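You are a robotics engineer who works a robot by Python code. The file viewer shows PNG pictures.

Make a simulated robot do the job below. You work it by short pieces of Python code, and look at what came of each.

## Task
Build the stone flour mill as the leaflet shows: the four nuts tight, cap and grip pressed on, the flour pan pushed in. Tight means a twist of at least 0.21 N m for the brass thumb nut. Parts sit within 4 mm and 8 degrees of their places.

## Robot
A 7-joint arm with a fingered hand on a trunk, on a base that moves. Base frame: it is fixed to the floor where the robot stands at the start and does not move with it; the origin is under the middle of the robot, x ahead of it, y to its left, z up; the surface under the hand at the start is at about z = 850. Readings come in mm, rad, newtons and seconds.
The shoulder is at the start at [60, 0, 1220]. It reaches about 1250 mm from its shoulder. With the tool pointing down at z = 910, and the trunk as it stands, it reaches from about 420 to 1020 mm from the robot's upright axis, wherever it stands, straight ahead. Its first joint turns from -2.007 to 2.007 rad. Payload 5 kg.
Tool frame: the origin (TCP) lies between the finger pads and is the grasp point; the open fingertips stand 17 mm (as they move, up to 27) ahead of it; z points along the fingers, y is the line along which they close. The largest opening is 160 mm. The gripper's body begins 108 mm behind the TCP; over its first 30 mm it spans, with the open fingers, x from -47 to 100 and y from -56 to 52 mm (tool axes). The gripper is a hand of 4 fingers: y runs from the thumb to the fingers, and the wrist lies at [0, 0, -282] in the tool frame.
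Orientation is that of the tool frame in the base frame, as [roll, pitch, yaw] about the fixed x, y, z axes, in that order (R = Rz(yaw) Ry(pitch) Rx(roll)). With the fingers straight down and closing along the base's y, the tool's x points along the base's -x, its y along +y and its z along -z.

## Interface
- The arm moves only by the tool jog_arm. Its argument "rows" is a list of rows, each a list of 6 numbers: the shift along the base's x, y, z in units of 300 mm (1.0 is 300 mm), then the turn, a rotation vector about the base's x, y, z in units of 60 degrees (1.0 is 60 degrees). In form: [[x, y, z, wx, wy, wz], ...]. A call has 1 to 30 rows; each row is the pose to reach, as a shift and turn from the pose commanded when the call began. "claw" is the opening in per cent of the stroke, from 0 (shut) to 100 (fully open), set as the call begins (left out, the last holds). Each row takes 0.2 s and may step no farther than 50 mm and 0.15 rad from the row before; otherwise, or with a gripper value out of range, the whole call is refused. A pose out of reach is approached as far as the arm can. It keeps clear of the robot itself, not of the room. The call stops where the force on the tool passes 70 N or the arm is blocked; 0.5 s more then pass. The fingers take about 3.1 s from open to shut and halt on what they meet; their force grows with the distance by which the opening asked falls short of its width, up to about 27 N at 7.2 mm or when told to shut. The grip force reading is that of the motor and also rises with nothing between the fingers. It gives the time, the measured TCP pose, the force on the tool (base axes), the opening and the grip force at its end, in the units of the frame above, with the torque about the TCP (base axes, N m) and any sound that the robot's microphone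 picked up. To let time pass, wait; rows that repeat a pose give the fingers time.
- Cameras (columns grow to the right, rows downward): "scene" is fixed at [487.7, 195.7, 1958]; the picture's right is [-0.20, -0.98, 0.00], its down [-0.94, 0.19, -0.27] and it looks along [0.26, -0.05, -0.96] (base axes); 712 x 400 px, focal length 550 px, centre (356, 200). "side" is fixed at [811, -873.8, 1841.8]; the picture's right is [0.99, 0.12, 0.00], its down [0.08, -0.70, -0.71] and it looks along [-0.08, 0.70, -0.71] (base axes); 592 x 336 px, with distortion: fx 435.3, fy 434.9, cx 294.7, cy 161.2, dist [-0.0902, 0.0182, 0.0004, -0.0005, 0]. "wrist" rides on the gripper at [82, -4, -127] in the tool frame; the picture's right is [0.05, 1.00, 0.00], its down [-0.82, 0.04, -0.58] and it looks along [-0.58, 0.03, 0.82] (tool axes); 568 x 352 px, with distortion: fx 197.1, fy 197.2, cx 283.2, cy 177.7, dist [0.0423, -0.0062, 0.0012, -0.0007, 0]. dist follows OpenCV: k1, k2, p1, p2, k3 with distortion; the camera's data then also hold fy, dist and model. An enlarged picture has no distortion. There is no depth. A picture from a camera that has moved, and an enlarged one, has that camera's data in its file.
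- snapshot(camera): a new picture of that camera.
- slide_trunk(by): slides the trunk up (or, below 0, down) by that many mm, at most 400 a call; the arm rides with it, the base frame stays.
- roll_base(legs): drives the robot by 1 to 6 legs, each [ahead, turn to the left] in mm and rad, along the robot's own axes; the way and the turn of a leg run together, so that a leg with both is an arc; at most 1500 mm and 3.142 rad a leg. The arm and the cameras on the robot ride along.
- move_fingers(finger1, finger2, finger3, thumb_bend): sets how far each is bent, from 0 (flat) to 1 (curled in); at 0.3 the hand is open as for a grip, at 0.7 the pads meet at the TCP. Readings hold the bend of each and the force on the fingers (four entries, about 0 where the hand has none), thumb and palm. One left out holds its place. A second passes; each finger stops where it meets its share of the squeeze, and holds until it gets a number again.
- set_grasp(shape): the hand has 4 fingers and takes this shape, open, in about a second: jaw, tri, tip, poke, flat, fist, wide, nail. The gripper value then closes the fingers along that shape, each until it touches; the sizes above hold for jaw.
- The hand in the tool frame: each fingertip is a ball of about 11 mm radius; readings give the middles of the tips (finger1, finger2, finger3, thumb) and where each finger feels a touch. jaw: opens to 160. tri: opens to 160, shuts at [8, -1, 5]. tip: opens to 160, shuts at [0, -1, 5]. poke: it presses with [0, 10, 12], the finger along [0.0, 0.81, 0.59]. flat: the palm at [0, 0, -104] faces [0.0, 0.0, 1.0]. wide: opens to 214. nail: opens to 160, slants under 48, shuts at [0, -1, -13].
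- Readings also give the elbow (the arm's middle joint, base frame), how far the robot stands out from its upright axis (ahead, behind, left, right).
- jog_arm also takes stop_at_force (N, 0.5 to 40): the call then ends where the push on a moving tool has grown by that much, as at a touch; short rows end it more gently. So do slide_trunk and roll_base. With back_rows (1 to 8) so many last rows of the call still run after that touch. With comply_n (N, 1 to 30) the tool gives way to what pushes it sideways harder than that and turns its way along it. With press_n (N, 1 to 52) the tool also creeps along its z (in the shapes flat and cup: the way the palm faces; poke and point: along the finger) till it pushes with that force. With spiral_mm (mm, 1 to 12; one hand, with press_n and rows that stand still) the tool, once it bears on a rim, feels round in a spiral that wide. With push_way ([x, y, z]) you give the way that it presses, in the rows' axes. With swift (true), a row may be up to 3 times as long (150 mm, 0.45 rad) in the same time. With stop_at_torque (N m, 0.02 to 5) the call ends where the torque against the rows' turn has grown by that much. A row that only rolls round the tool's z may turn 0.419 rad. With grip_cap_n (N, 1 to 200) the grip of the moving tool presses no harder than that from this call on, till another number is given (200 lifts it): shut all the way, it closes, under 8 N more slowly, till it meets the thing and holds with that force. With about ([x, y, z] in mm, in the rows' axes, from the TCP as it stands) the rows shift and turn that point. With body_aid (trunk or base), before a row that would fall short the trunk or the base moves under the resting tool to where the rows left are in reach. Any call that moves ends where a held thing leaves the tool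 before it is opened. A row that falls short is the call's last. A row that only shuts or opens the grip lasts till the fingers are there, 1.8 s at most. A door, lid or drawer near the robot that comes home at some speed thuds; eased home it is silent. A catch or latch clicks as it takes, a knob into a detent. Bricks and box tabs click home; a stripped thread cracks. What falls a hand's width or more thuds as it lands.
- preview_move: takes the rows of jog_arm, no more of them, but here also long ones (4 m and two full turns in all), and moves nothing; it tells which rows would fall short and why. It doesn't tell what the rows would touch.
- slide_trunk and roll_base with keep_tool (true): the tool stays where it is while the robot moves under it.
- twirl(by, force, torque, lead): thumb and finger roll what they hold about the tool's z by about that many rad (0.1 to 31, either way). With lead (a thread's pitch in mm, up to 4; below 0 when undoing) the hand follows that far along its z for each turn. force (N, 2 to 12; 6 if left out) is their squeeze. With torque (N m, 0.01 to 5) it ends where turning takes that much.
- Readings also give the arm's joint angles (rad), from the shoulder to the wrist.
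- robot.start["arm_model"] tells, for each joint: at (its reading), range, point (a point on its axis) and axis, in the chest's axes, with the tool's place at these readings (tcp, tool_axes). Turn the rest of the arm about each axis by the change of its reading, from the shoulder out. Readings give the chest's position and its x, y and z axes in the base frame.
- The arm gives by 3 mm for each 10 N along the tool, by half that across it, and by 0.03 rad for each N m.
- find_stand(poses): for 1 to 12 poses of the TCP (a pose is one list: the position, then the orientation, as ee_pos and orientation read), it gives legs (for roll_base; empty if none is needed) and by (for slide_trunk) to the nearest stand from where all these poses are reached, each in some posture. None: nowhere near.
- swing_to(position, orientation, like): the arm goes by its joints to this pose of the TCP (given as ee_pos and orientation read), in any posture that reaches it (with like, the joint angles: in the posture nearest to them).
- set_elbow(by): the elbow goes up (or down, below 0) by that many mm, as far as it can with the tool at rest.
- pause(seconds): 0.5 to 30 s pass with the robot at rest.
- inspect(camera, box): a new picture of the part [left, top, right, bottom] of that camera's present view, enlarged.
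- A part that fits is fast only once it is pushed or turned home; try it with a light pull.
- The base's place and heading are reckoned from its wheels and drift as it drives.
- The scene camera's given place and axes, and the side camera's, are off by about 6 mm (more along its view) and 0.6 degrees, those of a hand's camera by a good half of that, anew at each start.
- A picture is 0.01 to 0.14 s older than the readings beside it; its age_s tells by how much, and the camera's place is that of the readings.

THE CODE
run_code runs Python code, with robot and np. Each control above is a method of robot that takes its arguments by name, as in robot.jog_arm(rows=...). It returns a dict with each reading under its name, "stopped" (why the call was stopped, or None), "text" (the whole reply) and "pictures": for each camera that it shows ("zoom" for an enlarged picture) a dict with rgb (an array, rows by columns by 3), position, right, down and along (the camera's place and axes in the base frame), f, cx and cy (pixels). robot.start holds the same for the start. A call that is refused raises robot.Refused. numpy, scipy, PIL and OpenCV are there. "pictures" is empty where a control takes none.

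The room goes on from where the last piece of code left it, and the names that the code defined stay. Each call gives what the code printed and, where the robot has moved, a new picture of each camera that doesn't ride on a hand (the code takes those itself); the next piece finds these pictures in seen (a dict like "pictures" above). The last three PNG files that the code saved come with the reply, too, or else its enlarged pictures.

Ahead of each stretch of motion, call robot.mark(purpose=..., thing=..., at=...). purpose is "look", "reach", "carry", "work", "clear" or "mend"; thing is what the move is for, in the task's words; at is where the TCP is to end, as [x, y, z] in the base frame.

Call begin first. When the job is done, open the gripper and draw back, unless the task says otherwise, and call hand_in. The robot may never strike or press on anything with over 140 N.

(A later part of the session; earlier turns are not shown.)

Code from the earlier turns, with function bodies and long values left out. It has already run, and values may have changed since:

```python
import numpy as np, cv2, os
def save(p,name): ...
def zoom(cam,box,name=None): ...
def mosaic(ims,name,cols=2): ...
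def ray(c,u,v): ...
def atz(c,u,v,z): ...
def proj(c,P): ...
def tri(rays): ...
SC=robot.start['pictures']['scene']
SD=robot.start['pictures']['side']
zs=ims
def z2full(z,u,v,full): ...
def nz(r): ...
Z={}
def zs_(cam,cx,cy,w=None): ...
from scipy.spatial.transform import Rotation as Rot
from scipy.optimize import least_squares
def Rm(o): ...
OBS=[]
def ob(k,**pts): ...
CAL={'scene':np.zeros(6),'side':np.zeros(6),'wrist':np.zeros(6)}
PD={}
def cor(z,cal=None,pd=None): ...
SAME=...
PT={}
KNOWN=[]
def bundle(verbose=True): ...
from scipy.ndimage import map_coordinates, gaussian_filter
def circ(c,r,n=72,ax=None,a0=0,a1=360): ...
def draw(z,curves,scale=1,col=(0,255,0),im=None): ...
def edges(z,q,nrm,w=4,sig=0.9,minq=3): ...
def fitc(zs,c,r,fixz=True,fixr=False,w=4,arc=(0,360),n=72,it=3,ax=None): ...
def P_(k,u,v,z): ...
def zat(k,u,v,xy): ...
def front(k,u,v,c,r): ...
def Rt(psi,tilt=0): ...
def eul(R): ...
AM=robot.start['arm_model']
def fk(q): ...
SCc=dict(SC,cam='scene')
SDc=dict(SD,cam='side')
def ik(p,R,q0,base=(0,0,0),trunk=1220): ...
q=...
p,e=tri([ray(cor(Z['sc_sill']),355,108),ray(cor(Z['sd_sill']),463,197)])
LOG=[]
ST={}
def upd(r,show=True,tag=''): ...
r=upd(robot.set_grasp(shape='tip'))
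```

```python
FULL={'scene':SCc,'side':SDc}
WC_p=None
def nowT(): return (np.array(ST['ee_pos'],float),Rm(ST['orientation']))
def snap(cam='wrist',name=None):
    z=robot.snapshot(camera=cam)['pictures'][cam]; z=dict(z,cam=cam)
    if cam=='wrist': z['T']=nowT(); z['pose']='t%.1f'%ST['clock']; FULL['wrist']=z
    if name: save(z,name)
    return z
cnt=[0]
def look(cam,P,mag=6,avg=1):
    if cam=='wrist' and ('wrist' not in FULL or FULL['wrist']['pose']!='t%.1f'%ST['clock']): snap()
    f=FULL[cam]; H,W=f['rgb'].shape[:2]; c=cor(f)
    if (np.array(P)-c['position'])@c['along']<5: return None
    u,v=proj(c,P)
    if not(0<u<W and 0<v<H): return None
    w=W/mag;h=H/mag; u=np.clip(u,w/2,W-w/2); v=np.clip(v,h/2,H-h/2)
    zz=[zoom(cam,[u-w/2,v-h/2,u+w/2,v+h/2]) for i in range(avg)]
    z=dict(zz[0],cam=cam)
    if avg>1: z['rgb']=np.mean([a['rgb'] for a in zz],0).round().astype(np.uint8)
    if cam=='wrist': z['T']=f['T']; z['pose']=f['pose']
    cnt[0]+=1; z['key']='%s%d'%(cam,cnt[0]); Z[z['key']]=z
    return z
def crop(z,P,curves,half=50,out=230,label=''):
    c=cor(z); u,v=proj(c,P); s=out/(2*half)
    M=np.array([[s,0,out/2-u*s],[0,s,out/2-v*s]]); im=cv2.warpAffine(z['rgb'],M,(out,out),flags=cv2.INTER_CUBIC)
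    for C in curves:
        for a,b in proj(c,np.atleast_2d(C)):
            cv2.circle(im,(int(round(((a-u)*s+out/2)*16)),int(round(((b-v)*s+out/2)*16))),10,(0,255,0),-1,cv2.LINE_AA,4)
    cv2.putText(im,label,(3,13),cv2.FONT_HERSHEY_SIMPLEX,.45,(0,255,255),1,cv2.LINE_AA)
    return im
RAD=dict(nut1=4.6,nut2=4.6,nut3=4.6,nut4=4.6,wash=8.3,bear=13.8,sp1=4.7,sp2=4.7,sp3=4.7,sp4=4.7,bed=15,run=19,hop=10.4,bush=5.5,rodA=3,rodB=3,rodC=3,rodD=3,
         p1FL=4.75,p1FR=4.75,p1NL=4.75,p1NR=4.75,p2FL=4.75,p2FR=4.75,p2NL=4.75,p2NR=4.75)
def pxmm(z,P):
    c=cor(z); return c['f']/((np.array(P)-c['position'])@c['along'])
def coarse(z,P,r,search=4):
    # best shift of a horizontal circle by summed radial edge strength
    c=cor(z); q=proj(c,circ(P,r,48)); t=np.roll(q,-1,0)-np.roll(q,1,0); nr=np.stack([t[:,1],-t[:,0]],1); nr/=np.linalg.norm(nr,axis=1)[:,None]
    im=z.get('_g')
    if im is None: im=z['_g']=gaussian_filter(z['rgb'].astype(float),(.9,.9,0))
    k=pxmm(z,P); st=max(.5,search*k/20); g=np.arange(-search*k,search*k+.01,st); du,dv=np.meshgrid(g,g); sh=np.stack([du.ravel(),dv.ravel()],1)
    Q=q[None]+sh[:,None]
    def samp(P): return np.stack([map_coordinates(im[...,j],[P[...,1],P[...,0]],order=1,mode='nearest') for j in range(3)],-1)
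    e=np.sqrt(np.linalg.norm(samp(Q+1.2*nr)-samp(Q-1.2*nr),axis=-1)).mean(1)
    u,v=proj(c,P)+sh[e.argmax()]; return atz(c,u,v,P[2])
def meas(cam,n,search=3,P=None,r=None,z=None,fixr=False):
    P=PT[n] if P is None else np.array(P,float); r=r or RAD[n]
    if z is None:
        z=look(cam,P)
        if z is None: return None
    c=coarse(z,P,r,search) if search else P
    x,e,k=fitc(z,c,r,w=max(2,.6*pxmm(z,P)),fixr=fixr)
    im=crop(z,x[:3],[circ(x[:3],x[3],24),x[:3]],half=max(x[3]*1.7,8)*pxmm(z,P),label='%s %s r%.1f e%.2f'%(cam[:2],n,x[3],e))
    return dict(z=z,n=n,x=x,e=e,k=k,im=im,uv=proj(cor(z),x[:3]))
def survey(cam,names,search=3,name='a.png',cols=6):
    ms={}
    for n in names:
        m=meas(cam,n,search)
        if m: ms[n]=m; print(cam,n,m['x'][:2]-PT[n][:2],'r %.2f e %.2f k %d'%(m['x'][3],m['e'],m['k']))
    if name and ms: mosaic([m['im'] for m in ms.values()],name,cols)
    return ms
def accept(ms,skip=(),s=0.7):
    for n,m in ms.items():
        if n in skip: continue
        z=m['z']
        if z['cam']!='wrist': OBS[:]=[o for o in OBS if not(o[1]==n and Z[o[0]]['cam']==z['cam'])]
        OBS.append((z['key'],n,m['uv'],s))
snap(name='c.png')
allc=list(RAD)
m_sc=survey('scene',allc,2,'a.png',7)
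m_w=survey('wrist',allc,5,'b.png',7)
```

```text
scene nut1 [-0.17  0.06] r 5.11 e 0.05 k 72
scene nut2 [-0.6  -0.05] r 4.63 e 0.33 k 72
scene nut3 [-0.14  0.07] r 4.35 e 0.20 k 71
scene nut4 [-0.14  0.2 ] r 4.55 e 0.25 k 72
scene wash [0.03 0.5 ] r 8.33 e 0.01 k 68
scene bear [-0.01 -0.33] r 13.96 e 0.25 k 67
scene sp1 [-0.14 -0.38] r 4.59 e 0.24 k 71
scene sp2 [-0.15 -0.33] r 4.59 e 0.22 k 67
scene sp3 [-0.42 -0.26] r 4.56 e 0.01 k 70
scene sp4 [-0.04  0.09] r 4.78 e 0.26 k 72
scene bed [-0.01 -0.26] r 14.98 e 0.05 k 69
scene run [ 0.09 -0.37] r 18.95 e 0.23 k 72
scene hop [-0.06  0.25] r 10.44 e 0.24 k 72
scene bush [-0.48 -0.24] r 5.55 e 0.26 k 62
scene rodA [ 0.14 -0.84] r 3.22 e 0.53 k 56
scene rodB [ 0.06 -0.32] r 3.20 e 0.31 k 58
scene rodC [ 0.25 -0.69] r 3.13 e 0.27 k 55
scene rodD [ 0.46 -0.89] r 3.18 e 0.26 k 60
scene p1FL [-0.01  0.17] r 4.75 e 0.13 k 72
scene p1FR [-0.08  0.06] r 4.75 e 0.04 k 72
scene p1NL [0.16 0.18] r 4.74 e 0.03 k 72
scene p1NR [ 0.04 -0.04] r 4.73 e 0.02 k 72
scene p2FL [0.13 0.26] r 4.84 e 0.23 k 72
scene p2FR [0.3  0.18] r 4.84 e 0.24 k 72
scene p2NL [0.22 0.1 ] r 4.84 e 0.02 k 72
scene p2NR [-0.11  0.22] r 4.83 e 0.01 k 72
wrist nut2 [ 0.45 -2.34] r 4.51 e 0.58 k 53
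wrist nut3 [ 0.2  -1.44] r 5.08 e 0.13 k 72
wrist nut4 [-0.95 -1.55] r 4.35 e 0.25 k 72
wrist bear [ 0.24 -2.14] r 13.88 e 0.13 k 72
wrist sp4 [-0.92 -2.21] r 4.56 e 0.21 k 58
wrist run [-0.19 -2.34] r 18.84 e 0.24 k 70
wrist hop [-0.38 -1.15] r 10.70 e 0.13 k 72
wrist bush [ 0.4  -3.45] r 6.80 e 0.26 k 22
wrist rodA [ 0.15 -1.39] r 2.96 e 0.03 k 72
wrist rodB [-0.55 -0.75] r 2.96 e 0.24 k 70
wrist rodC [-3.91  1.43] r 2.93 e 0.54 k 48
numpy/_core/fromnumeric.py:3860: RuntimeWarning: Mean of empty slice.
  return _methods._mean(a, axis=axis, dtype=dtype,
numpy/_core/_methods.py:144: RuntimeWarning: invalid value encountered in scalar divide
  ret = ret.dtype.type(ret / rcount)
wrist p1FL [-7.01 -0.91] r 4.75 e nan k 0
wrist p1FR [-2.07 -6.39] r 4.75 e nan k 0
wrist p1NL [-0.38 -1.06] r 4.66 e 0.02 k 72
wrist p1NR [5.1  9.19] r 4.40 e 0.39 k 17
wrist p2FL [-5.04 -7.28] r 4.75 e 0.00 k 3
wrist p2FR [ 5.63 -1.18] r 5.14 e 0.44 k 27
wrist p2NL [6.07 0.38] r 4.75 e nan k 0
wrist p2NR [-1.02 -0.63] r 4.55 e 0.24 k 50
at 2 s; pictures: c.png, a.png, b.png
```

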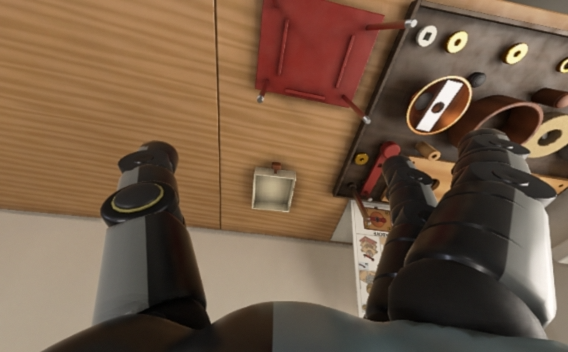

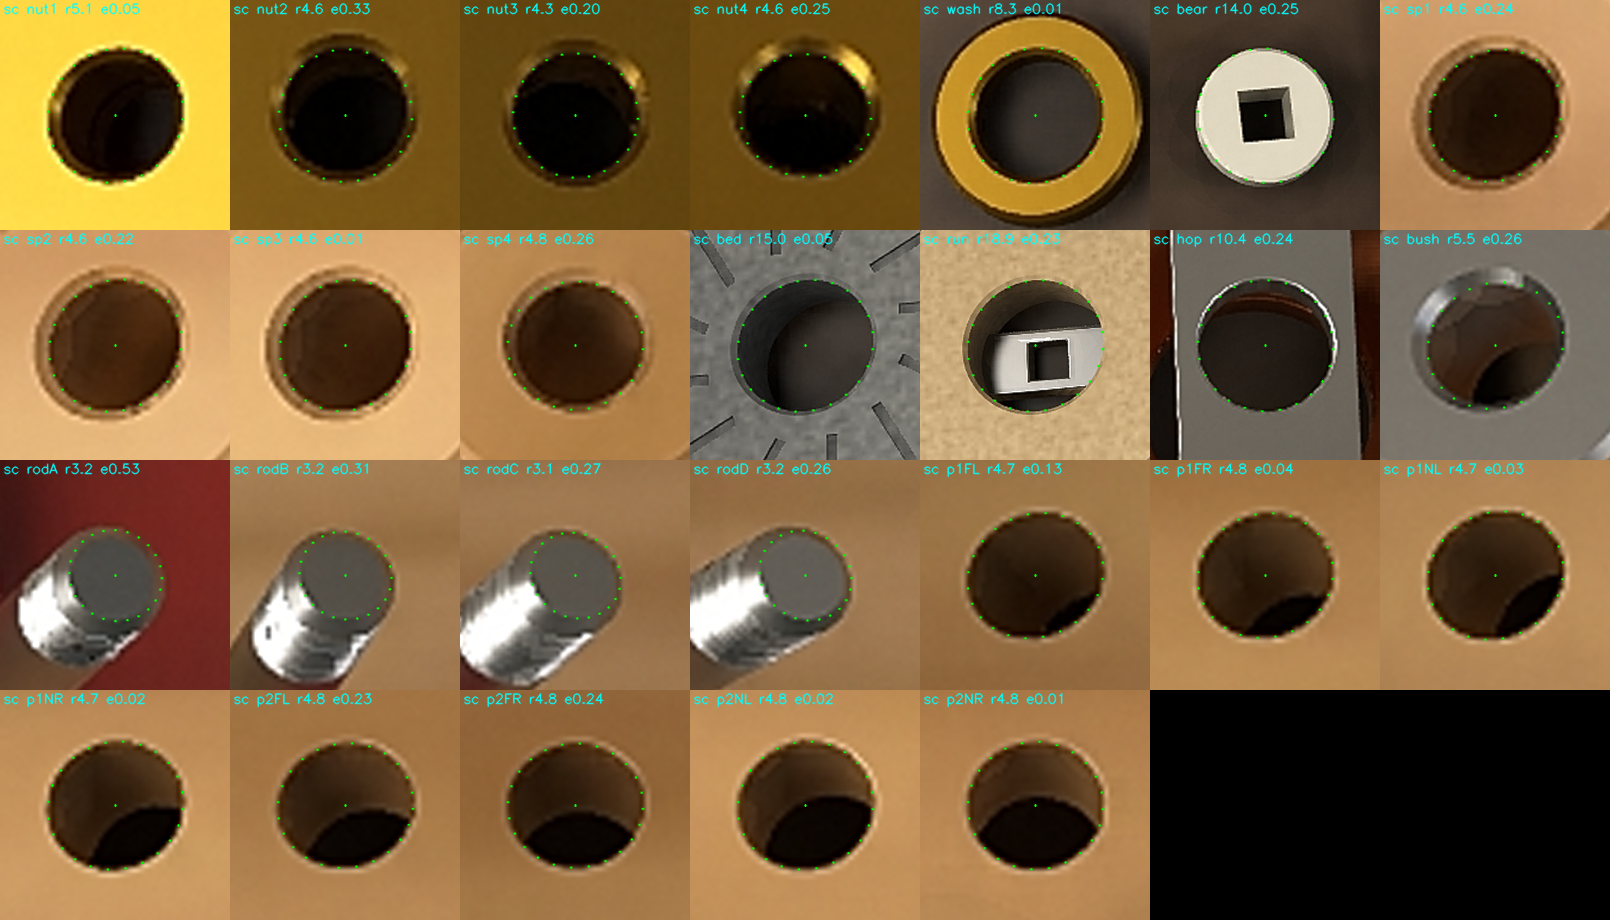

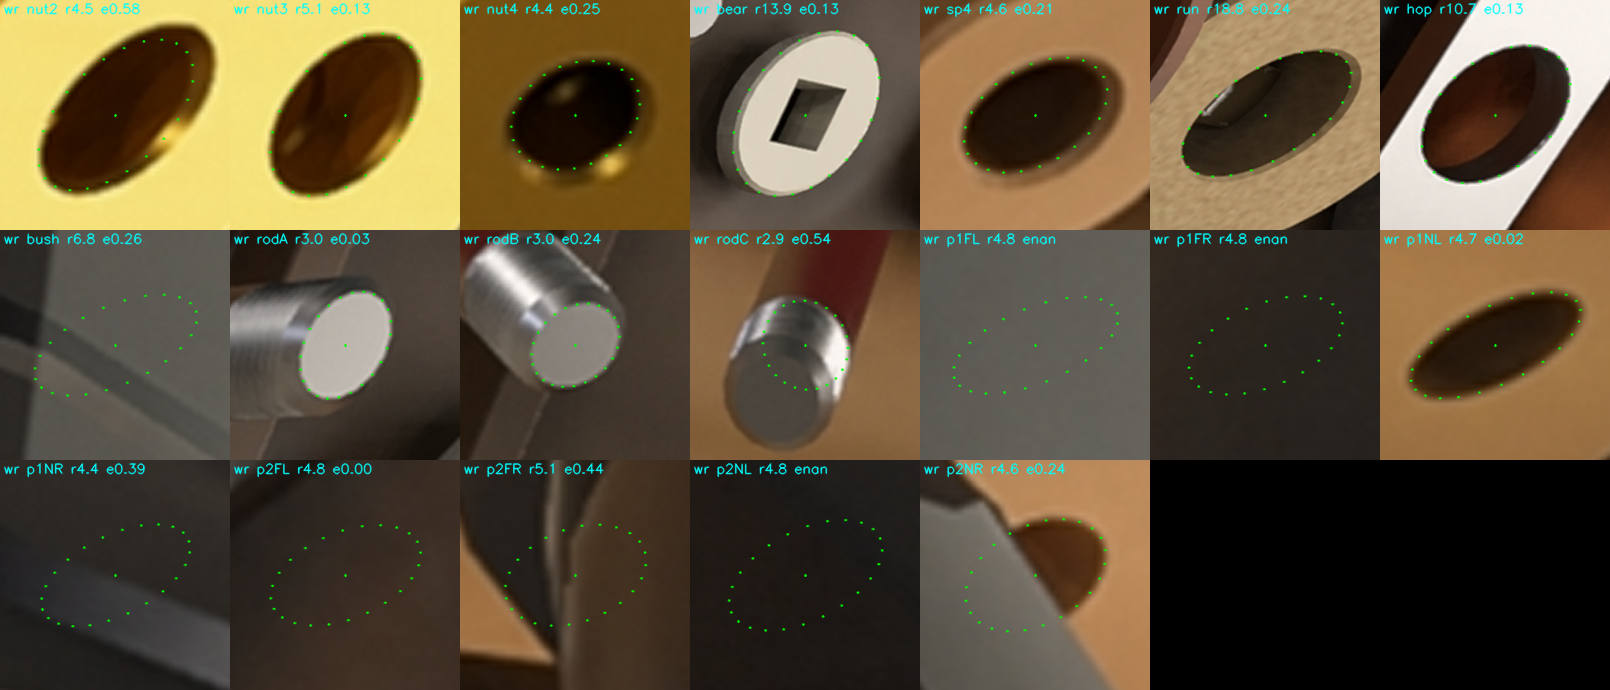

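```python
accept({k:m_sc[k] for k in m_sc if k[:2] in('p1','p2') or k in('hop','bear')},s=.4)
accept({k:m_sc[k] for k in m_sc if k[:3]=='rod' or k[:2]=='sp' or k in('wash','bed','run','nut1')},s=.9)
accept({k:m_w[k] for k in ['nut3','bear','hop','rodA','rodB','p1NL']},s=.7); accept({k:m_w[k] for k in ['sp4','run']},s=1.2)
CMD=[np.array([725.0,-173.6,1161.8]),Rt(-0.15)]
def plan(way,p0,R0,vmax=42,wmax=.13,acc=14,blend=40):
    # way: list of (p,R); corners are rounded, the speed ramps up and down
    P=[np.array(p0,float)]+[np.array(w[0],float) for w in way]; Rs=[R0]
    for w in way: Rs.append(Rs[-1] if w[1] is None else w[1])
    L=vmax/wmax; S=[];RV=[];rv=[np.zeros(3)]
    for R in Rs[1:]:
        v=Rot.from_matrix(R@R0.T).as_rotvec()
        if np.linalg.norm(v)>1e-6:
            alt=v*(1-2*np.pi/np.linalg.norm(v))
            if np.linalg.norm(alt-rv[-1])<np.linalg.norm(v-rv[-1]): v=alt
        rv.append(v)
    X=[np.concatenate([p,v*L]) for p,v in zip(P,rv)]
    pts=[X[0]]
    for i in range(1,len(X)-1):
        a,b,c=X[i-1],X[i],X[i+1]; la=np.linalg.norm(b-a); lc=np.linalg.norm(c-b)
        if la<1e-6 or lc<1e-6: pts.append(b); continue
        bl=blend[i-1] if isinstance(blend,(list,tuple)) else blend
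        a2=b+(a-b)/la*min(bl,la*.5); c2=b+(c-b)/lc*min(bl,lc*.5)
        for t in np.linspace(0,1,12): pts.append((1-t)**2*a2+2*t*(1-t)*b+t*t*c2)
    pts.append(X[-1]); pts=np.array(pts); d=np.diff(pts,axis=0)
    s=np.concatenate([[0],np.cumsum(np.maximum(np.linalg.norm(d[:,:3],axis=1),np.linalg.norm(d[:,3:],axis=1))+1e-9)])
    n=1
    while True:
        k=np.arange(n); st=np.minimum(vmax,np.minimum((k+.7)*acc,(n-k-.4)*acc))
        if st.sum()>=s[-1]: break
        n+=1
    ss=np.cumsum(st)*s[-1]/st.sum()
    Y=np.stack([np.interp(ss,s,pts[:,j]) for j in range(6)],1)
    return [(y[:3],y[3:]/L) for y in Y]
def torows(pl,p0): return [[*((p-p0)/300),*(v/(np.pi/3))] for p,v in pl]
def go(way,vmax=42,wmax=.13,acc=14,blend=40,hold=0,tag='',show=True,**kw):
    if not isinstance(way,list): way=[way]
    p0,R0=CMD[0].copy(),CMD[1].copy()
    pl=plan(way,p0,R0,vmax,wmax,acc,blend); pl+= [pl[-1]]*hold
    assert len(pl)<=30,len(pl)
    rows=[[float(a) for a in r] for r in torows(pl,p0)]
    r=robot.jog_arm(rows=rows,**kw); upd(r,show,tag)
    if r['stopped'] or any(k in kw for k in('press_n','comply_n')):
        CMD[0]=np.array(r['ee_pos'],float)
        CMD[1]=Rot.from_rotvec(pl[-1][1]).as_matrix()@R0 if (np.linalg.norm(pl[-1][1])<.02 and 'comply_n' not in kw) else Rm(r['orientation'])
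    else:
        CMD[0]=pl[-1][0].copy(); CMD[1]=Rot.from_rotvec(pl[-1][1]).as_matrix()@R0
        if show: print('    meas-cmd',np.array(r['ee_pos'])-CMD[0],np.degrees(Rot.from_matrix(Rm(r['orientation'])@CMD[1].T).as_rotvec()))
    return r
def pc(w): return float(np.clip(w/160*100,0,100))
s=PT['sp4']
robot.mark(purpose='reach',thing='spacer',at=[float(s[0]),float(s[1]),912.])
r=go([([s[0]-10,s[1]-20,1100],Rt(-97.8)),([s[0],s[1],975],None)],blend=90,claw=pc(46))
print(r['fingertips'],r['bend'],r['joint angles'],r['chest position'])
snap(name='c.png')
m_w=survey('wrist',allc,6,'b.png',7)
```

```text
t 6.4 p [837.4, 154.1, 972.6] psi -97.78 zax [0.0003, -0.0021, -1.0] F [-0.4, -0.1, -0.3] T [-0.01, -0.01, -0.05] w 46.2 0.1 stop None
    joints allow a turn about the tool's z of: [3.491, -4.189]
    meas-cmd [-1.29 -1.51 -2.4 ] [-0.12 -0.02  0.02]
[[29.7, 124.4, -15.1], [0.6, 32.6, 6.3], [-29.7, 124.3, -15.2], [0.5, -35.9, 4.6]] [0.01, 0.59, 0.01, 0.58] [-0.185, 0.695, 0.063, 1.737, -0.068, 0.712, 0.419] [109.2, 0.3, 1220.4]
wrist nut2 [0.91 2.69] r 4.34 e 0.24 k 64
wrist nut3 [0.77 3.69] r 4.32 e 0.24 k 65
wrist nut4 [-0.88  3.14] r 4.37 e 0.25 k 67
wrist bear [5.35 2.17] r 16.53 e 0.32 k 13
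wrist sp4 [-0.68  2.55] r 4.53 e 0.08 k 67
wrist hop [-0.27  2.58] r 10.86 e 0.47 k 20
wrist rodA [ 1.64 -0.97] r 3.00 e nan k 0
wrist rodB [ -5.51 -17.11] r 2.68 e 0.00 k 3
wrist p2FR [-0.89  1.91] r 4.84 e 0.24 k 72
wrist p2NR [-1.26  2.37] r 4.84 e 0.23 k 72
at 6 s; pictures: scene, side, c.png, b.png
```

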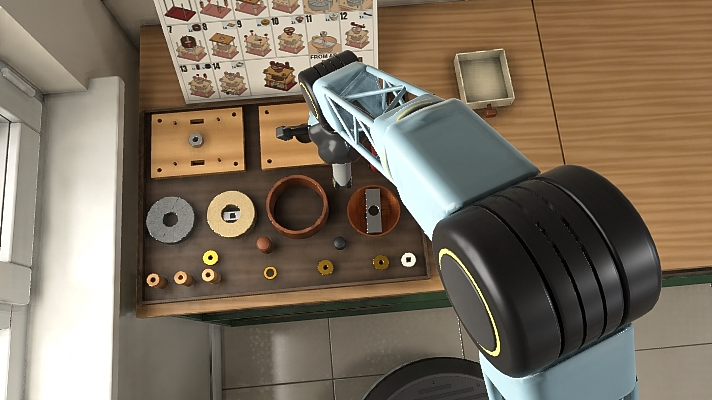

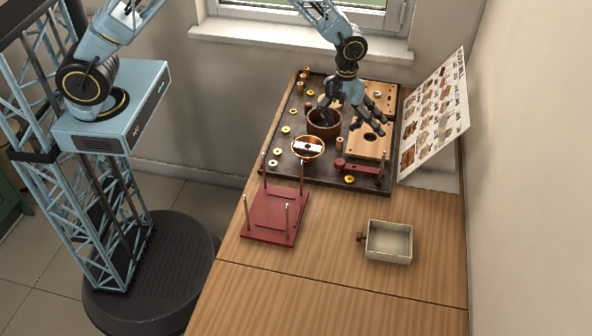

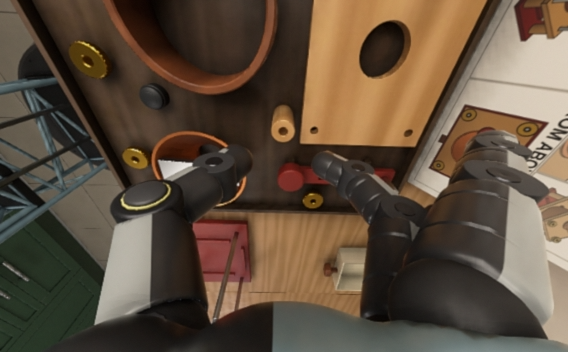

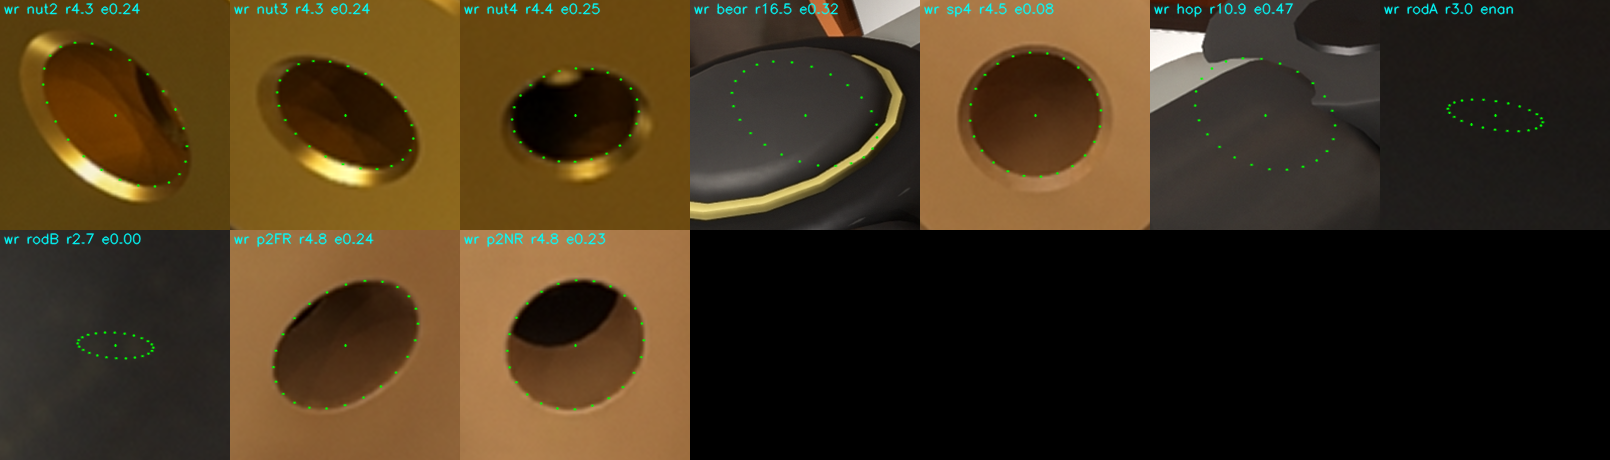

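```python
accept({k:m_w[k] for k in ['p2FR','p2NR','sp4']},s=.6); accept({k:m_w[k] for k in ['nut2','nut3','nut4']},s=1.5)
accept({k:m_sc[k] for k in ['nut2','nut3','nut4']},s=1.2)
PT['p2C']=np.array([938.2,212.6,880.6]); RAD['p2C']=22.6; SAME[4].append('p2C')
m1=meas('scene','p2C',2,z=dict(Z['sc_p2'],key='sc_p2')); m2=meas('side','p2C',2,z=dict(Z['sd_p2'],key='sd_p2')); m3=meas('wrist','p2C',4)
for m in (m1,m2,m3): accept({'p2C':m},s=.6)
ims=[m1['im'],m2['im'],m3['im']]
# side camera: sharp features from the start pictures
for k,ns in dict(sd_p1=['p1FL','p1FR','p1NL','p1NR'],sd_p2=['p2FL','p2NL','p2NR'],sd_hop=['hop','bear'],sd_far=['bed','run','sp1','sp2','sp3','wash']).items():
    for n in ns:
        m=meas('side',n,1.5,z=dict(Z[k],key=k)); accept({n:m},s=.5 if n[0] in 'phb' else 1.); ims.append(m['im'])
mosaic(ims,'a.png',7)
import re
PS={'w0':np.array([3,3,.7,.002,.002,.005])}
src='''
def bundle(verbose=True,only=None):
    names=sorted({o[1] for o in OBS})
    poses=sorted({Z[o[0]]['pose'] for o in OBS if 'pose' in Z[o[0]]})
    x0=np.concatenate([CAL['scene'],CAL['side'],CAL['wrist']]+[PD.get(p,np.zeros(6)) for p in poses]+[PT[n] for n in names])
    idx={n:i for i,n in enumerate(names)}; pi={p:i for i,p in enumerate(poses)}
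    ci=np.array([['scene','side','wrist'].index(Z[o[0]]['cam']) for o in OBS]); po=np.array([pi.get(Z[o[0]].get('pose'),-1) for o in OBS]); pn=np.array([idx[o[1]] for o in OBS])
    As=[]
    for o in OBS:
        z=Z[o[0]]; A=np.array([z['right'],z['down'],z['along']],float).T; U,_,Vt=np.linalg.svd(A); As.append(U@Vt)
    As=np.array(As); pos=np.array([Z[o[0]]['position'] for o in OBS],float); tt=np.array([Z[o[0]]['T'][0] if 'T' in Z[o[0]] else np.zeros(3) for o in OBS])
    f=np.array([Z[o[0]]['f'] for o in OBS])[:,None]; cc=np.array([[Z[o[0]]['cx'],Z[o[0]]['cy']] for o in OBS]); uv=np.array([o[2] for o in OBS]); ss=np.array([o[3] for o in OBS])[:,None]
    sg=np.array([4,4,8,.007,.007,.007]); sw=sg*.55; sp=np.array([PS.get(p,SP0) for p in poses])
    def un(x): return x[:18].reshape(3,6),x[18:18+6*len(poses)].reshape(-1,6),x[18+6*len(poses):].reshape(-1,3)
    def res(x):
        cal,pd,P=un(x); pe=np.vstack([pd,np.zeros(6)])
        p=pos+np.einsum('nij,nj->ni',As,cal[ci,:3]); A=As@Rot.from_rotvec(cal[:,3:]).as_matrix()[ci]
        Q=Rot.from_rotvec(pe[:,3:]).as_matrix()[po]; p=tt+np.einsum('nij,nj->ni',Q,p-tt)+pe[po,:3]; A=Q@A
        q=np.einsum('nji,nj->ni',A,P[pn]-p); r=[((f*q[:,:2]/q[:,2:]+cc-uv)/ss).ravel(),cal[0]/sg,cal[1]/sg,cal[2]/sw,(pd/sp).ravel()]
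        for g in SAME:
            zz=np.array([P[idx[n],2] for n in g if n in idx])
            if len(zz)>1: r.append((zz-zz.mean())/0.1)
        for n,v,s in KNOWN:
            d=(P[idx[n]]-v)/s; r.append(d[~np.isnan(d)])
        for a,b,d,s in DIST:
            if a in idx and b in idx: r.append([(np.linalg.norm(P[idx[a]]-P[idx[b]])-d)/s])
        return np.concatenate(r)
    sol=least_squares(res,x0,loss='soft_l1',f_scale=2,x_scale='jac',max_nfev=40)
    cal,pd,P=un(sol.x)
    for i,k in enumerate(['scene','side','wrist']): CAL[k]=cal[i].copy()
    for p in poses: PD[p]=pd[pi[p]].copy()
    old={n:PT[n].copy() for n in names}
    for n in names: PT[n]=P[idx[n]].copy()
    sd=np.sqrt(np.diag(np.linalg.pinv(sol.jac.T@sol.jac)))
    if verbose:
        for i,k in enumerate(CAL): print(k,np.round(CAL[k][:3],1),np.round(np.degrees(CAL[k][3:]),2),'sd',np.round(sd[6*i:6*i+3],1))
        for p in poses[-12:]: print(p,np.round(PD[p][:3],2),np.round(np.degrees(PD[p][3:]),2))
        ps=sd[18+6*len(poses):].reshape(-1,3)
        for n in names:
            if only is None or n in only: print(n,np.round(PT[n],1),'sd',np.round(ps[idx[n]],1),'moved',np.round(PT[n]-old[n],1))
    e=sol.fun[:2*len(OBS)].reshape(-1,2)
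    for o,a in zip(OBS,e):
        if np.linalg.norm(a)>3: print('res',o[0],o[1],np.round(a*o[3],1))
    print('cost',round(sol.cost,1),len(OBS))
'''
exec(src); SP0=np.array([.6,.6,.6,.0015,.0015,.0015]); DIST=[]
bundle()
```

```text
scene [-2.6  3.8  8. ] [-0.19 -0.02  0.19] sd [2.2 2.1 4.2]
side [-0.5 -0.  -3.2] [-0.23  0.13 -0.04] sd [2.5 2.3 4.3]
wrist [1.4 1.5 1. ] [-0.21  0.02 -0.2 ] sd [1.  1.8 2.4]
t2.1 [0.   0.06 0.5 ] [ 0.04  0.01 -0.04]
t6.4 [ 0.05 -0.09 -0.1 ] [0.   0.05 0.07]
w0 [ 0.07 -0.43 -0.44] [-0.02 -0.05  0.01]
bFL [759.2 -32.8 860.3] sd [0.9 0.9 2.9] moved [ 0.5  1.  -1.7]
bNL [612.  -12.5 860.3] sd [1.3 1.1 2.9] moved [ 0.5  0.8 -1.7]
bNR [ 585.3 -208.9  860.4] sd [1.4 1.2 2.9] moved [ 0.7  0.6 -1.7]
bear [636.1  62.7 872.6] sd [1.2 1.  2.9] moved [ 0.4  0.6 -2.2]
bed [811.8 512.  878.6] sd [1.6 2.2 3. ] moved [ 0.   0.8 -2. ]
bush [964.1 436.8 896.8] sd [1.6 2.  3.2] moved [-0.2  1.  -1.2]
chole [887.8  71.9 875.4] sd [0.9 0.9 3. ] moved [ 0.4  1.1 -1.5]
cpin [972.2  61.8 907.4] sd [1.1 0.9 3.1] moved [ 0.4  1.2 -1.7]
grip [720.7 333.9 902.6] sd [1.4 1.7 3. ] moved [ 0.1  1.1 -1.9]
hop [739.4 112.3 909.3] sd [1.  1.  2.8] moved [ 0.2  1.4 -1.7]
nut1 [720.3 445.6 871.9] sd [1.6 2.  2.9] moved [-0.   1.1 -2.1]
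nut2 [655.  226.6 871.9] sd [1.4 1.4 2.9] moved [ 0.1  1.2 -2.1]
nut3 [642.4 117.5 871.9] sd [1.2 1.1 2.9] moved [ 0.3  1.3 -2.1]
nut4 [875.1  23.8 871.8] sd [0.7 0.8 2.9] moved [ 0.6  1.2 -2.1]
p1FL [1028.   508.3  881.7] sd [1.7 2.2 3. ] moved [-0.6  1.  -0.8]
p1FR [1009.9  353.3  881.7] sd [1.3 1.7 2.9] moved [-0.4  1.1 -0.8]
p1NL [918.6 520.9 881.7] sd [1.6 2.2 3. ] moved [-0.3  0.9 -0.8]
p1NR [900.6 365.9 881.7] sd [1.3 1.7 2.9] moved [-0.2  0.9 -0.8]
p2C [938.3 213.9 879.4] sd [1.  1.2 2.9] moved [ 0.1  1.3 -1.2]
p2FL [1001.9  284.9  879.4] sd [1.2 1.5 2.9] moved [ 0.   1.4 -1.1]
p2FR [983.9 130.  879.4] sd [0.9 1.  2.9] moved [ 0.4  1.3 -1.1]
p2NL [892.7 297.5 879.4] sd [1.1 1.5 2.9] moved [ 0.2  1.2 -1.2]
p2NR [874.6 142.7 879.4] sd [0.8 1.  2.9] moved [-0.   1.3 -1.2]
panFL [1052.  -140.3  883.3] sd [1.  0.9 2.9] moved [ 0.5  1.3 -1.1]
panFR [1043.4 -244.6  883.3] sd [1.1 1.1 2.9] moved [ 0.6  1.2 -1.1]
panNL [ 933.1 -130.8  883.3] sd [0.8 0.8 2.9] moved [ 0.5  1.1 -1.1]
panNR [ 924.7 -235.   883.3] sd [0.9 1.  2.9] moved [ 0.6  1.1 -1.1]
rodA [ 628.   -36.8 1009.8] sd [1.2 0.9 2.7] moved [ 0.5  0.5 -1.1]
rodB [ 736.8  -51.5 1009.8] sd [0.9 0.7 2.7] moved [ 0.3  1.  -1.1]
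rodC [ 715.9 -205.6 1009.8] sd [1.  1.  2.7] moved [ 0.6  0.6 -1.1]
rodD [ 607.1 -190.8 1009.8] sd [1.3 1.1 2.7] moved [ 0.8  0.5 -1.1]
run [797.8 390.8 882.5] sd [1.4 1.8 2.9] moved [ 0.1  0.6 -1.4]
shaft [963.2  24.5 996.5] sd [0.8 0.8 2.9] moved [ 0.2  1.4 -1.2]
sp1 [692.3 548.8 908.9] sd [1.9 2.4 2.9] moved [-0.1  0.6 -1.9]
sp2 [686.3 497.2 908.9] sd [1.8 2.2 2.9] moved [-0.   0.7 -1.9]
sp3 [680.4 445.6 908.9] sd [1.7 2.  2.9] moved [-0.3  0.8 -1.9]
sp4 [839.1 156.7 908.8] sd [0.9 1.  2.9] moved [ 0.4  1.1 -1.9]
wash [667.7 335.5 865.2] sd [1.5 1.7 3. ] moved [ 0.2  1.6 -2.3]
cost 25.6 114
at 6 s; pictures: a.png
```

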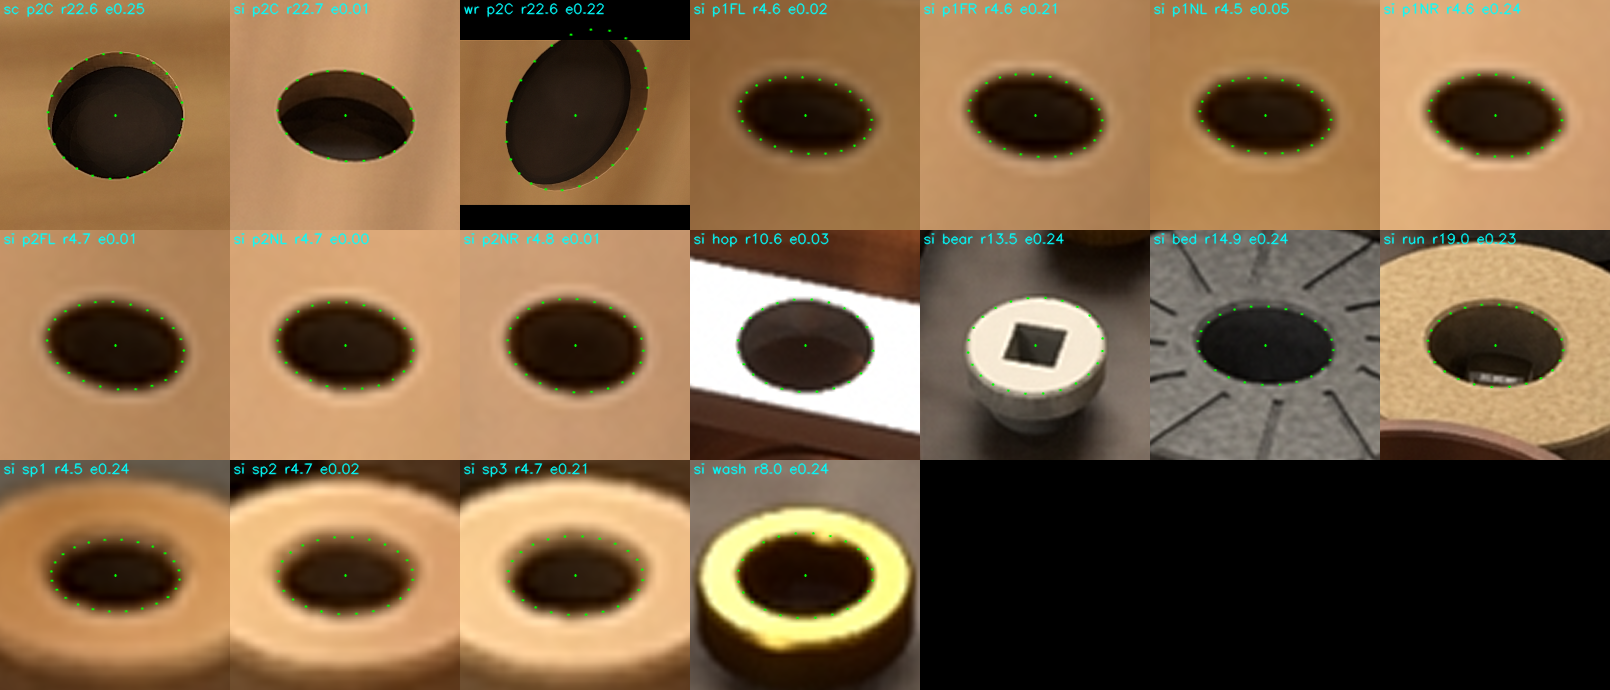

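```python
def sync(g=.7): CMD[0]=CMD[0]+g*(np.array(ST['ee_pos'])-CMD[0])
def tcp_for(P,R,off=(0.5,-1.4,0)): return np.array(P,float)-R@np.array(off,float)
def intool(P):
    t,R=nowT(); e=PD.get('t%.1f'%ST['clock'])
    if e is not None: t=t+e[:3]; R=Rot.from_rotvec(e[3:]).as_matrix()@R
    return R.T@(np.array(P)-t)
sync(1.)
s=PT['sp4']; tgt=tcp_for([s[0],s[1],908],CMD[1])
r=go((tgt,None),vmax=25,acc=9)
print(r['fingertips'])
snap(name='c.png')
m_w=survey('wrist',['sp4','p2NR','p2FR','p2C','nut4','nut2','nut3','hop'],3,'b.png',8)
z=look('side',tgt); z2=look('wrist',tgt,mag=3)
t,R=nowT(); tips=[t+R@np.array(a) for a in r['fingertips']]
mosaic([draw(z,[tips,circ(s,12)],scale=1.4),draw(z2,[tips,circ(s,12)],scale=1.4)],'a.png')
```

```text
t 7.8 p [841.2, 157.3, 910.4] psi -97.78 zax [0.0023, -0.0023, -1.0] F [0.4, -0.1, 0.3] T [0.04, 0.04, 0.0] w 46.3 0.0 stop None
    joints allow a turn about the tool's z of: [3.491, -4.189]
    meas-cmd [0.81 1.33 2.4 ] [-0.13 -0.13  0.02]
[[29.7, 124.4, -15.1], [0.6, 32.6, 6.3], [-29.7, 124.3, -15.2], [0.5, -35.9, 4.6]]
wrist sp4 [0.18 3.47] r 4.70 e nan k 0
wrist p2NR [ 3.54 -5.26] r 10.02 e 0.27 k 16
wrist p2FR [ 0.28 -2.75] r 4.84 e 0.24 k 72
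wrist p2C [ 0.21 -2.63] r 22.70 e 0.15 k 38
wrist nut4 [ 0.28 -2.8 ] r 4.30 e 0.24 k 71
wrist nut2 [ 0.18 -2.6 ] r 4.36 e 0.21 k 72
wrist nut3 [ 0.22 -2.49] r 4.31 e 0.30 k 70
wrist hop [ 4.84 -5.98] r 21.87 e 0.31 k 7
at 8 s; pictures: scene, side, c.png, b.png, a.png
```

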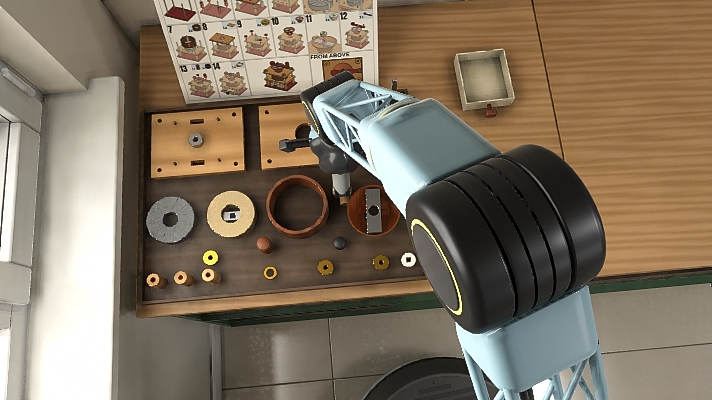

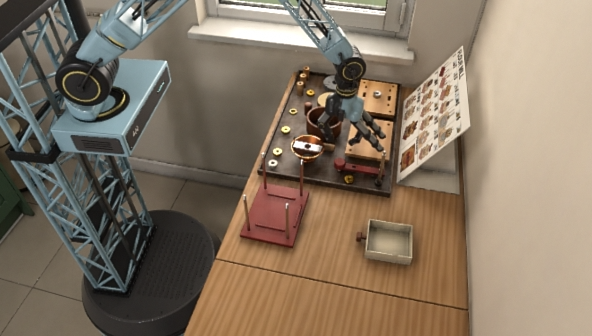

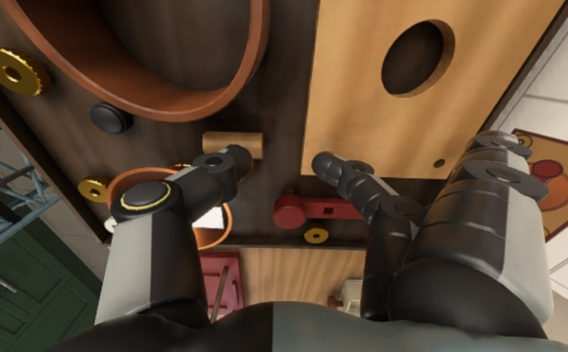

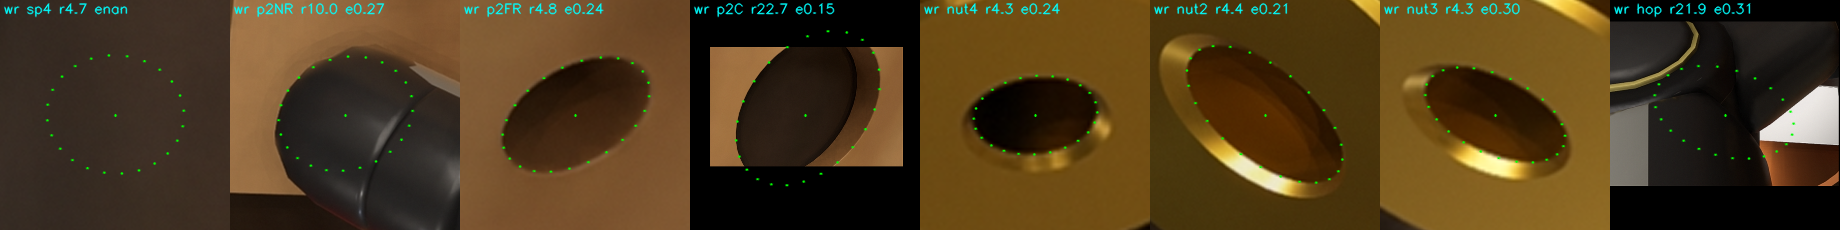

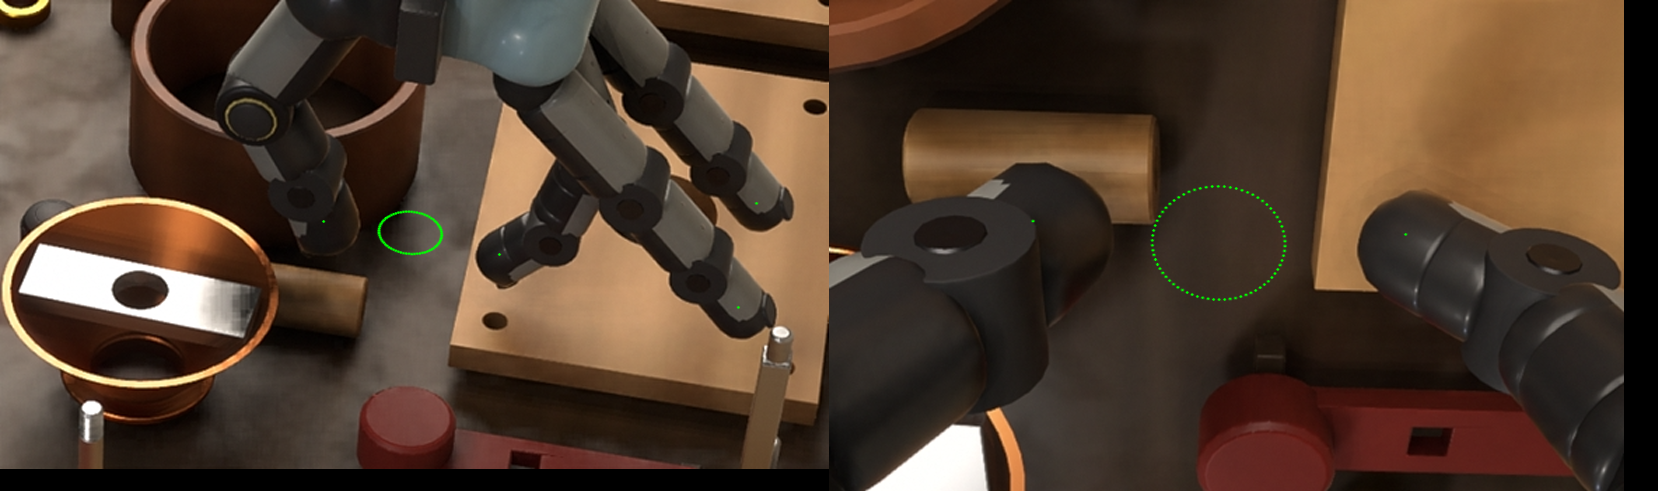

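```python
print(LOG[-2]['text']); print(); print(LOG[-1]['text'])
pl=plan([(tgt,None)],np.array(LOG[-2]['ee_pos']),CMD[1],25,.13,9); print(tgt,[ (p,v) for p,v in pl])
for L in LOG[-3:]:
    t,R,_=fk(L['joint angles']); A=np.array(L['chest axes']).T; print(A@t+np.array(L['chest position']),L['ee_pos'])
a=look('scene',[810,160,870]); b=look('wrist',[805,160,870],mag=2.2); 
mosaic([a,b],'a.png')
```

```text
clock: 6.4
ee_pos: [837.4, 154.1, 972.6]
orientation: [3.141, 0.002, 1.435]
wrist_force: [-0.4, -0.1, -0.3]
ft_torque: [-0.01, -0.01, -0.05]
grip_width: 46.2
grip_force: 0.1
shape: tip
bend: [0.01, 0.59, 0.01, 0.58]
finger forces: [0.0, 0.0, 0.1, 0.0, 0.0, 0.0]
fingertips: [[29.7, 124.4, -15.1], [0.6, 32.6, 6.3], [-29.7, 124.3, -15.2], [0.5, -35.9, 4.6]]
joint angles: [-0.185, 0.695, 0.063, 1.737, -0.068, 0.712, 0.419]
elbow: [514.5, 68.0, 1577.6]
joints allow a turn about the tool's z of: [3.491, -4.189]
trunk travel left (down, up): [-575.0, 415.0]
robot x, y, heading: [108.4, -0.8, -0.007]
stands out: [872.0, 310.0, 350.0, 350.0]
chest position: [109.2, 0.3, 1220.4]
chest axes: [[1.0, -0.0012, 0.0], [0.0012, 1.0, -0.0002], [0.0, 0.0002, 1.0]]

clock: 7.8
ee_pos: [841.2, 157.3, 910.4]
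orientation: [3.139, 0.002, 1.435]
wrist_force: [0.4, -0.1, 0.3]
ft_torque: [0.04, 0.04, 0.0]
grip_width: 46.3
grip_force: 0.0
shape: tip
bend: [0.01, 0.59, 0.01, 0.58]
finger forces: [0.0, 0.0, 0.1, 0.0, 0.1, 0.0]
fingertips: [[29.7, 124.4, -15.1], [0.6, 32.6, 6.3], [-29.7, 124.3, -15.2], [0.5, -35.9, 4.6]]
joint angles: [-0.194, 0.792, 0.052, 1.726, -0.072, 0.625, 0.422]
elbow: [549.3, 75.4, 1542.1]
joints allow a turn about the tool's z of: [3.491, -4.189]
trunk travel left (down, up): [-575.0, 415.0]
robot x, y, heading: [108.4, -0.8, -0.007]
stands out: [876.0, 310.0, 350.0, 350.0]
chest position: [109.1, 0.2, 1220.4]
chest axes: [[1.0, -0.0012, 0.0001], [0.0012, 1.0, -0.0001], [-0.0001, 0.0001, 1.0]]
[840.39 155.97 908.  ] [(array([837.69, 154.28, 966.32]), array([0., 0., 0.])), (array([838.4 , 154.72, 951.07]), array([0., 0., 0.])), (array([839.48, 155.4 , 927.74]), array([0., 0., 0.])), (array([840.14, 155.82, 913.38]), array([0., 0., 0.])), (array([840.39, 155.97, 908.  ]), array([0., 0., 0.]))]
[ 723.38 -173.72 1161.94] [726.0, -173.5, 1161.7]
[836.95 155.44 973.7 ] [837.4, 154.1, 972.6]
[840.96 156.52 910.38] [841.2, 157.3, 910.4]
at 8 s; pictures: a.png
```

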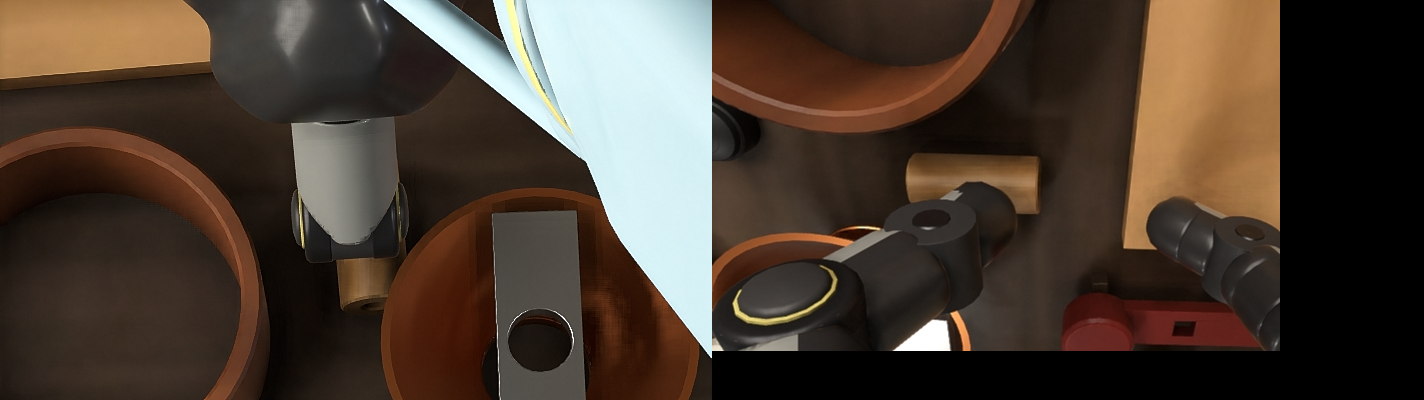

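```python
ms=survey('scene',['p1FL','p1NR','p2NL','sp1','sp2','sp3','hop','bear','wash','nut2'],2,'b.png',5)
ms=survey('side',['p2NR','hop','bear','p1FR','rodA','rodB','rodC','rodD'],2,None)
snap(); print(FULL['wrist']['age_s'])
m_w=survey('wrist',['p2FR','nut4','nut2','nut3'],4,None)
a=look('side',[810,160,870]); b=look('wrist',[805,160,870],mag=3.5); c=look('scene',[800,160,870])
def lying(c,yaw,L=51,r=12):
    ax=np.array([np.cos(yaw),np.sin(yaw),0]); out=[]
    for s in(-1,1):
        e1=np.cross(ax,[0,0,1]); t=np.linspace(0,2*np.pi,30)[:,None]; out.append(np.array(c)+s*L/2*ax+r*(np.cos(t)*e1+np.sin(t)*np.array([0,0,1])))
    return out
cv=lying([802,162,870],np.radians(-8))
mosaic([draw(a,cv,1.3),draw(b,cv,1.3),draw(c,cv,1.1)],'a.png')
```

```text
scene p1FL [-0.01 -0.03] r 4.75 e 0.13 k 72
scene p1NR [-0.02  0.  ] r 4.72 e 0.23 k 72
scene p2NL [0.01 0.01] r 4.84 e 0.23 k 72
scene sp1 [-0.02 -0.04] r 4.59 e 0.24 k 72
scene sp2 [-0.04 -0.  ] r 4.57 e 0.22 k 72
scene sp3 [-0.05 -0.04] r 4.56 e 0.23 k 63
scene hop [ 0.01 -0.05] r 10.46 e 0.22 k 72
scene bear [ 0.04 -0.01] r 13.97 e 0.19 k 66
scene wash [ 0.08 -0.  ] r 8.35 e 0.05 k 68
scene nut2 [-0.34 -0.13] r 4.65 e 0.27 k 71
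side p2NR [-0.06 -0.05] r 4.83 e 0.22 k 72
side hop [ 0.01 -0.04] r 10.59 e 0.24 k 72
side bear [-0.43  0.48] r 13.47 e 0.20 k 72
side p1FR [-0.03 -0.15] r 4.57 e 0.01 k 72
side rodA [-0.33 -0.1 ] r 3.09 e 0.23 k 72
side rodB [-0.12 -0.08] r 3.15 e 0.05 k 72
side rodC [-0.33 -0.34] r 2.99 e 0.24 k 72
side rodD [-0.42 -0.53] r 2.96 e 0.23 k 72
0.08
wrist p2FR [ 0.28 -2.75] r 4.83 e 0.25 k 72
wrist nut4 [ 0.28 -2.81] r 4.30 e 0.24 k 71
wrist nut2 [-1.2  -2.97] r 4.78 e 0.51 k 46
wrist nut3 [ 0.22 -2.5 ] r 4.31 e 0.30 k 70
at 8 s; pictures: b.png, a.png
```

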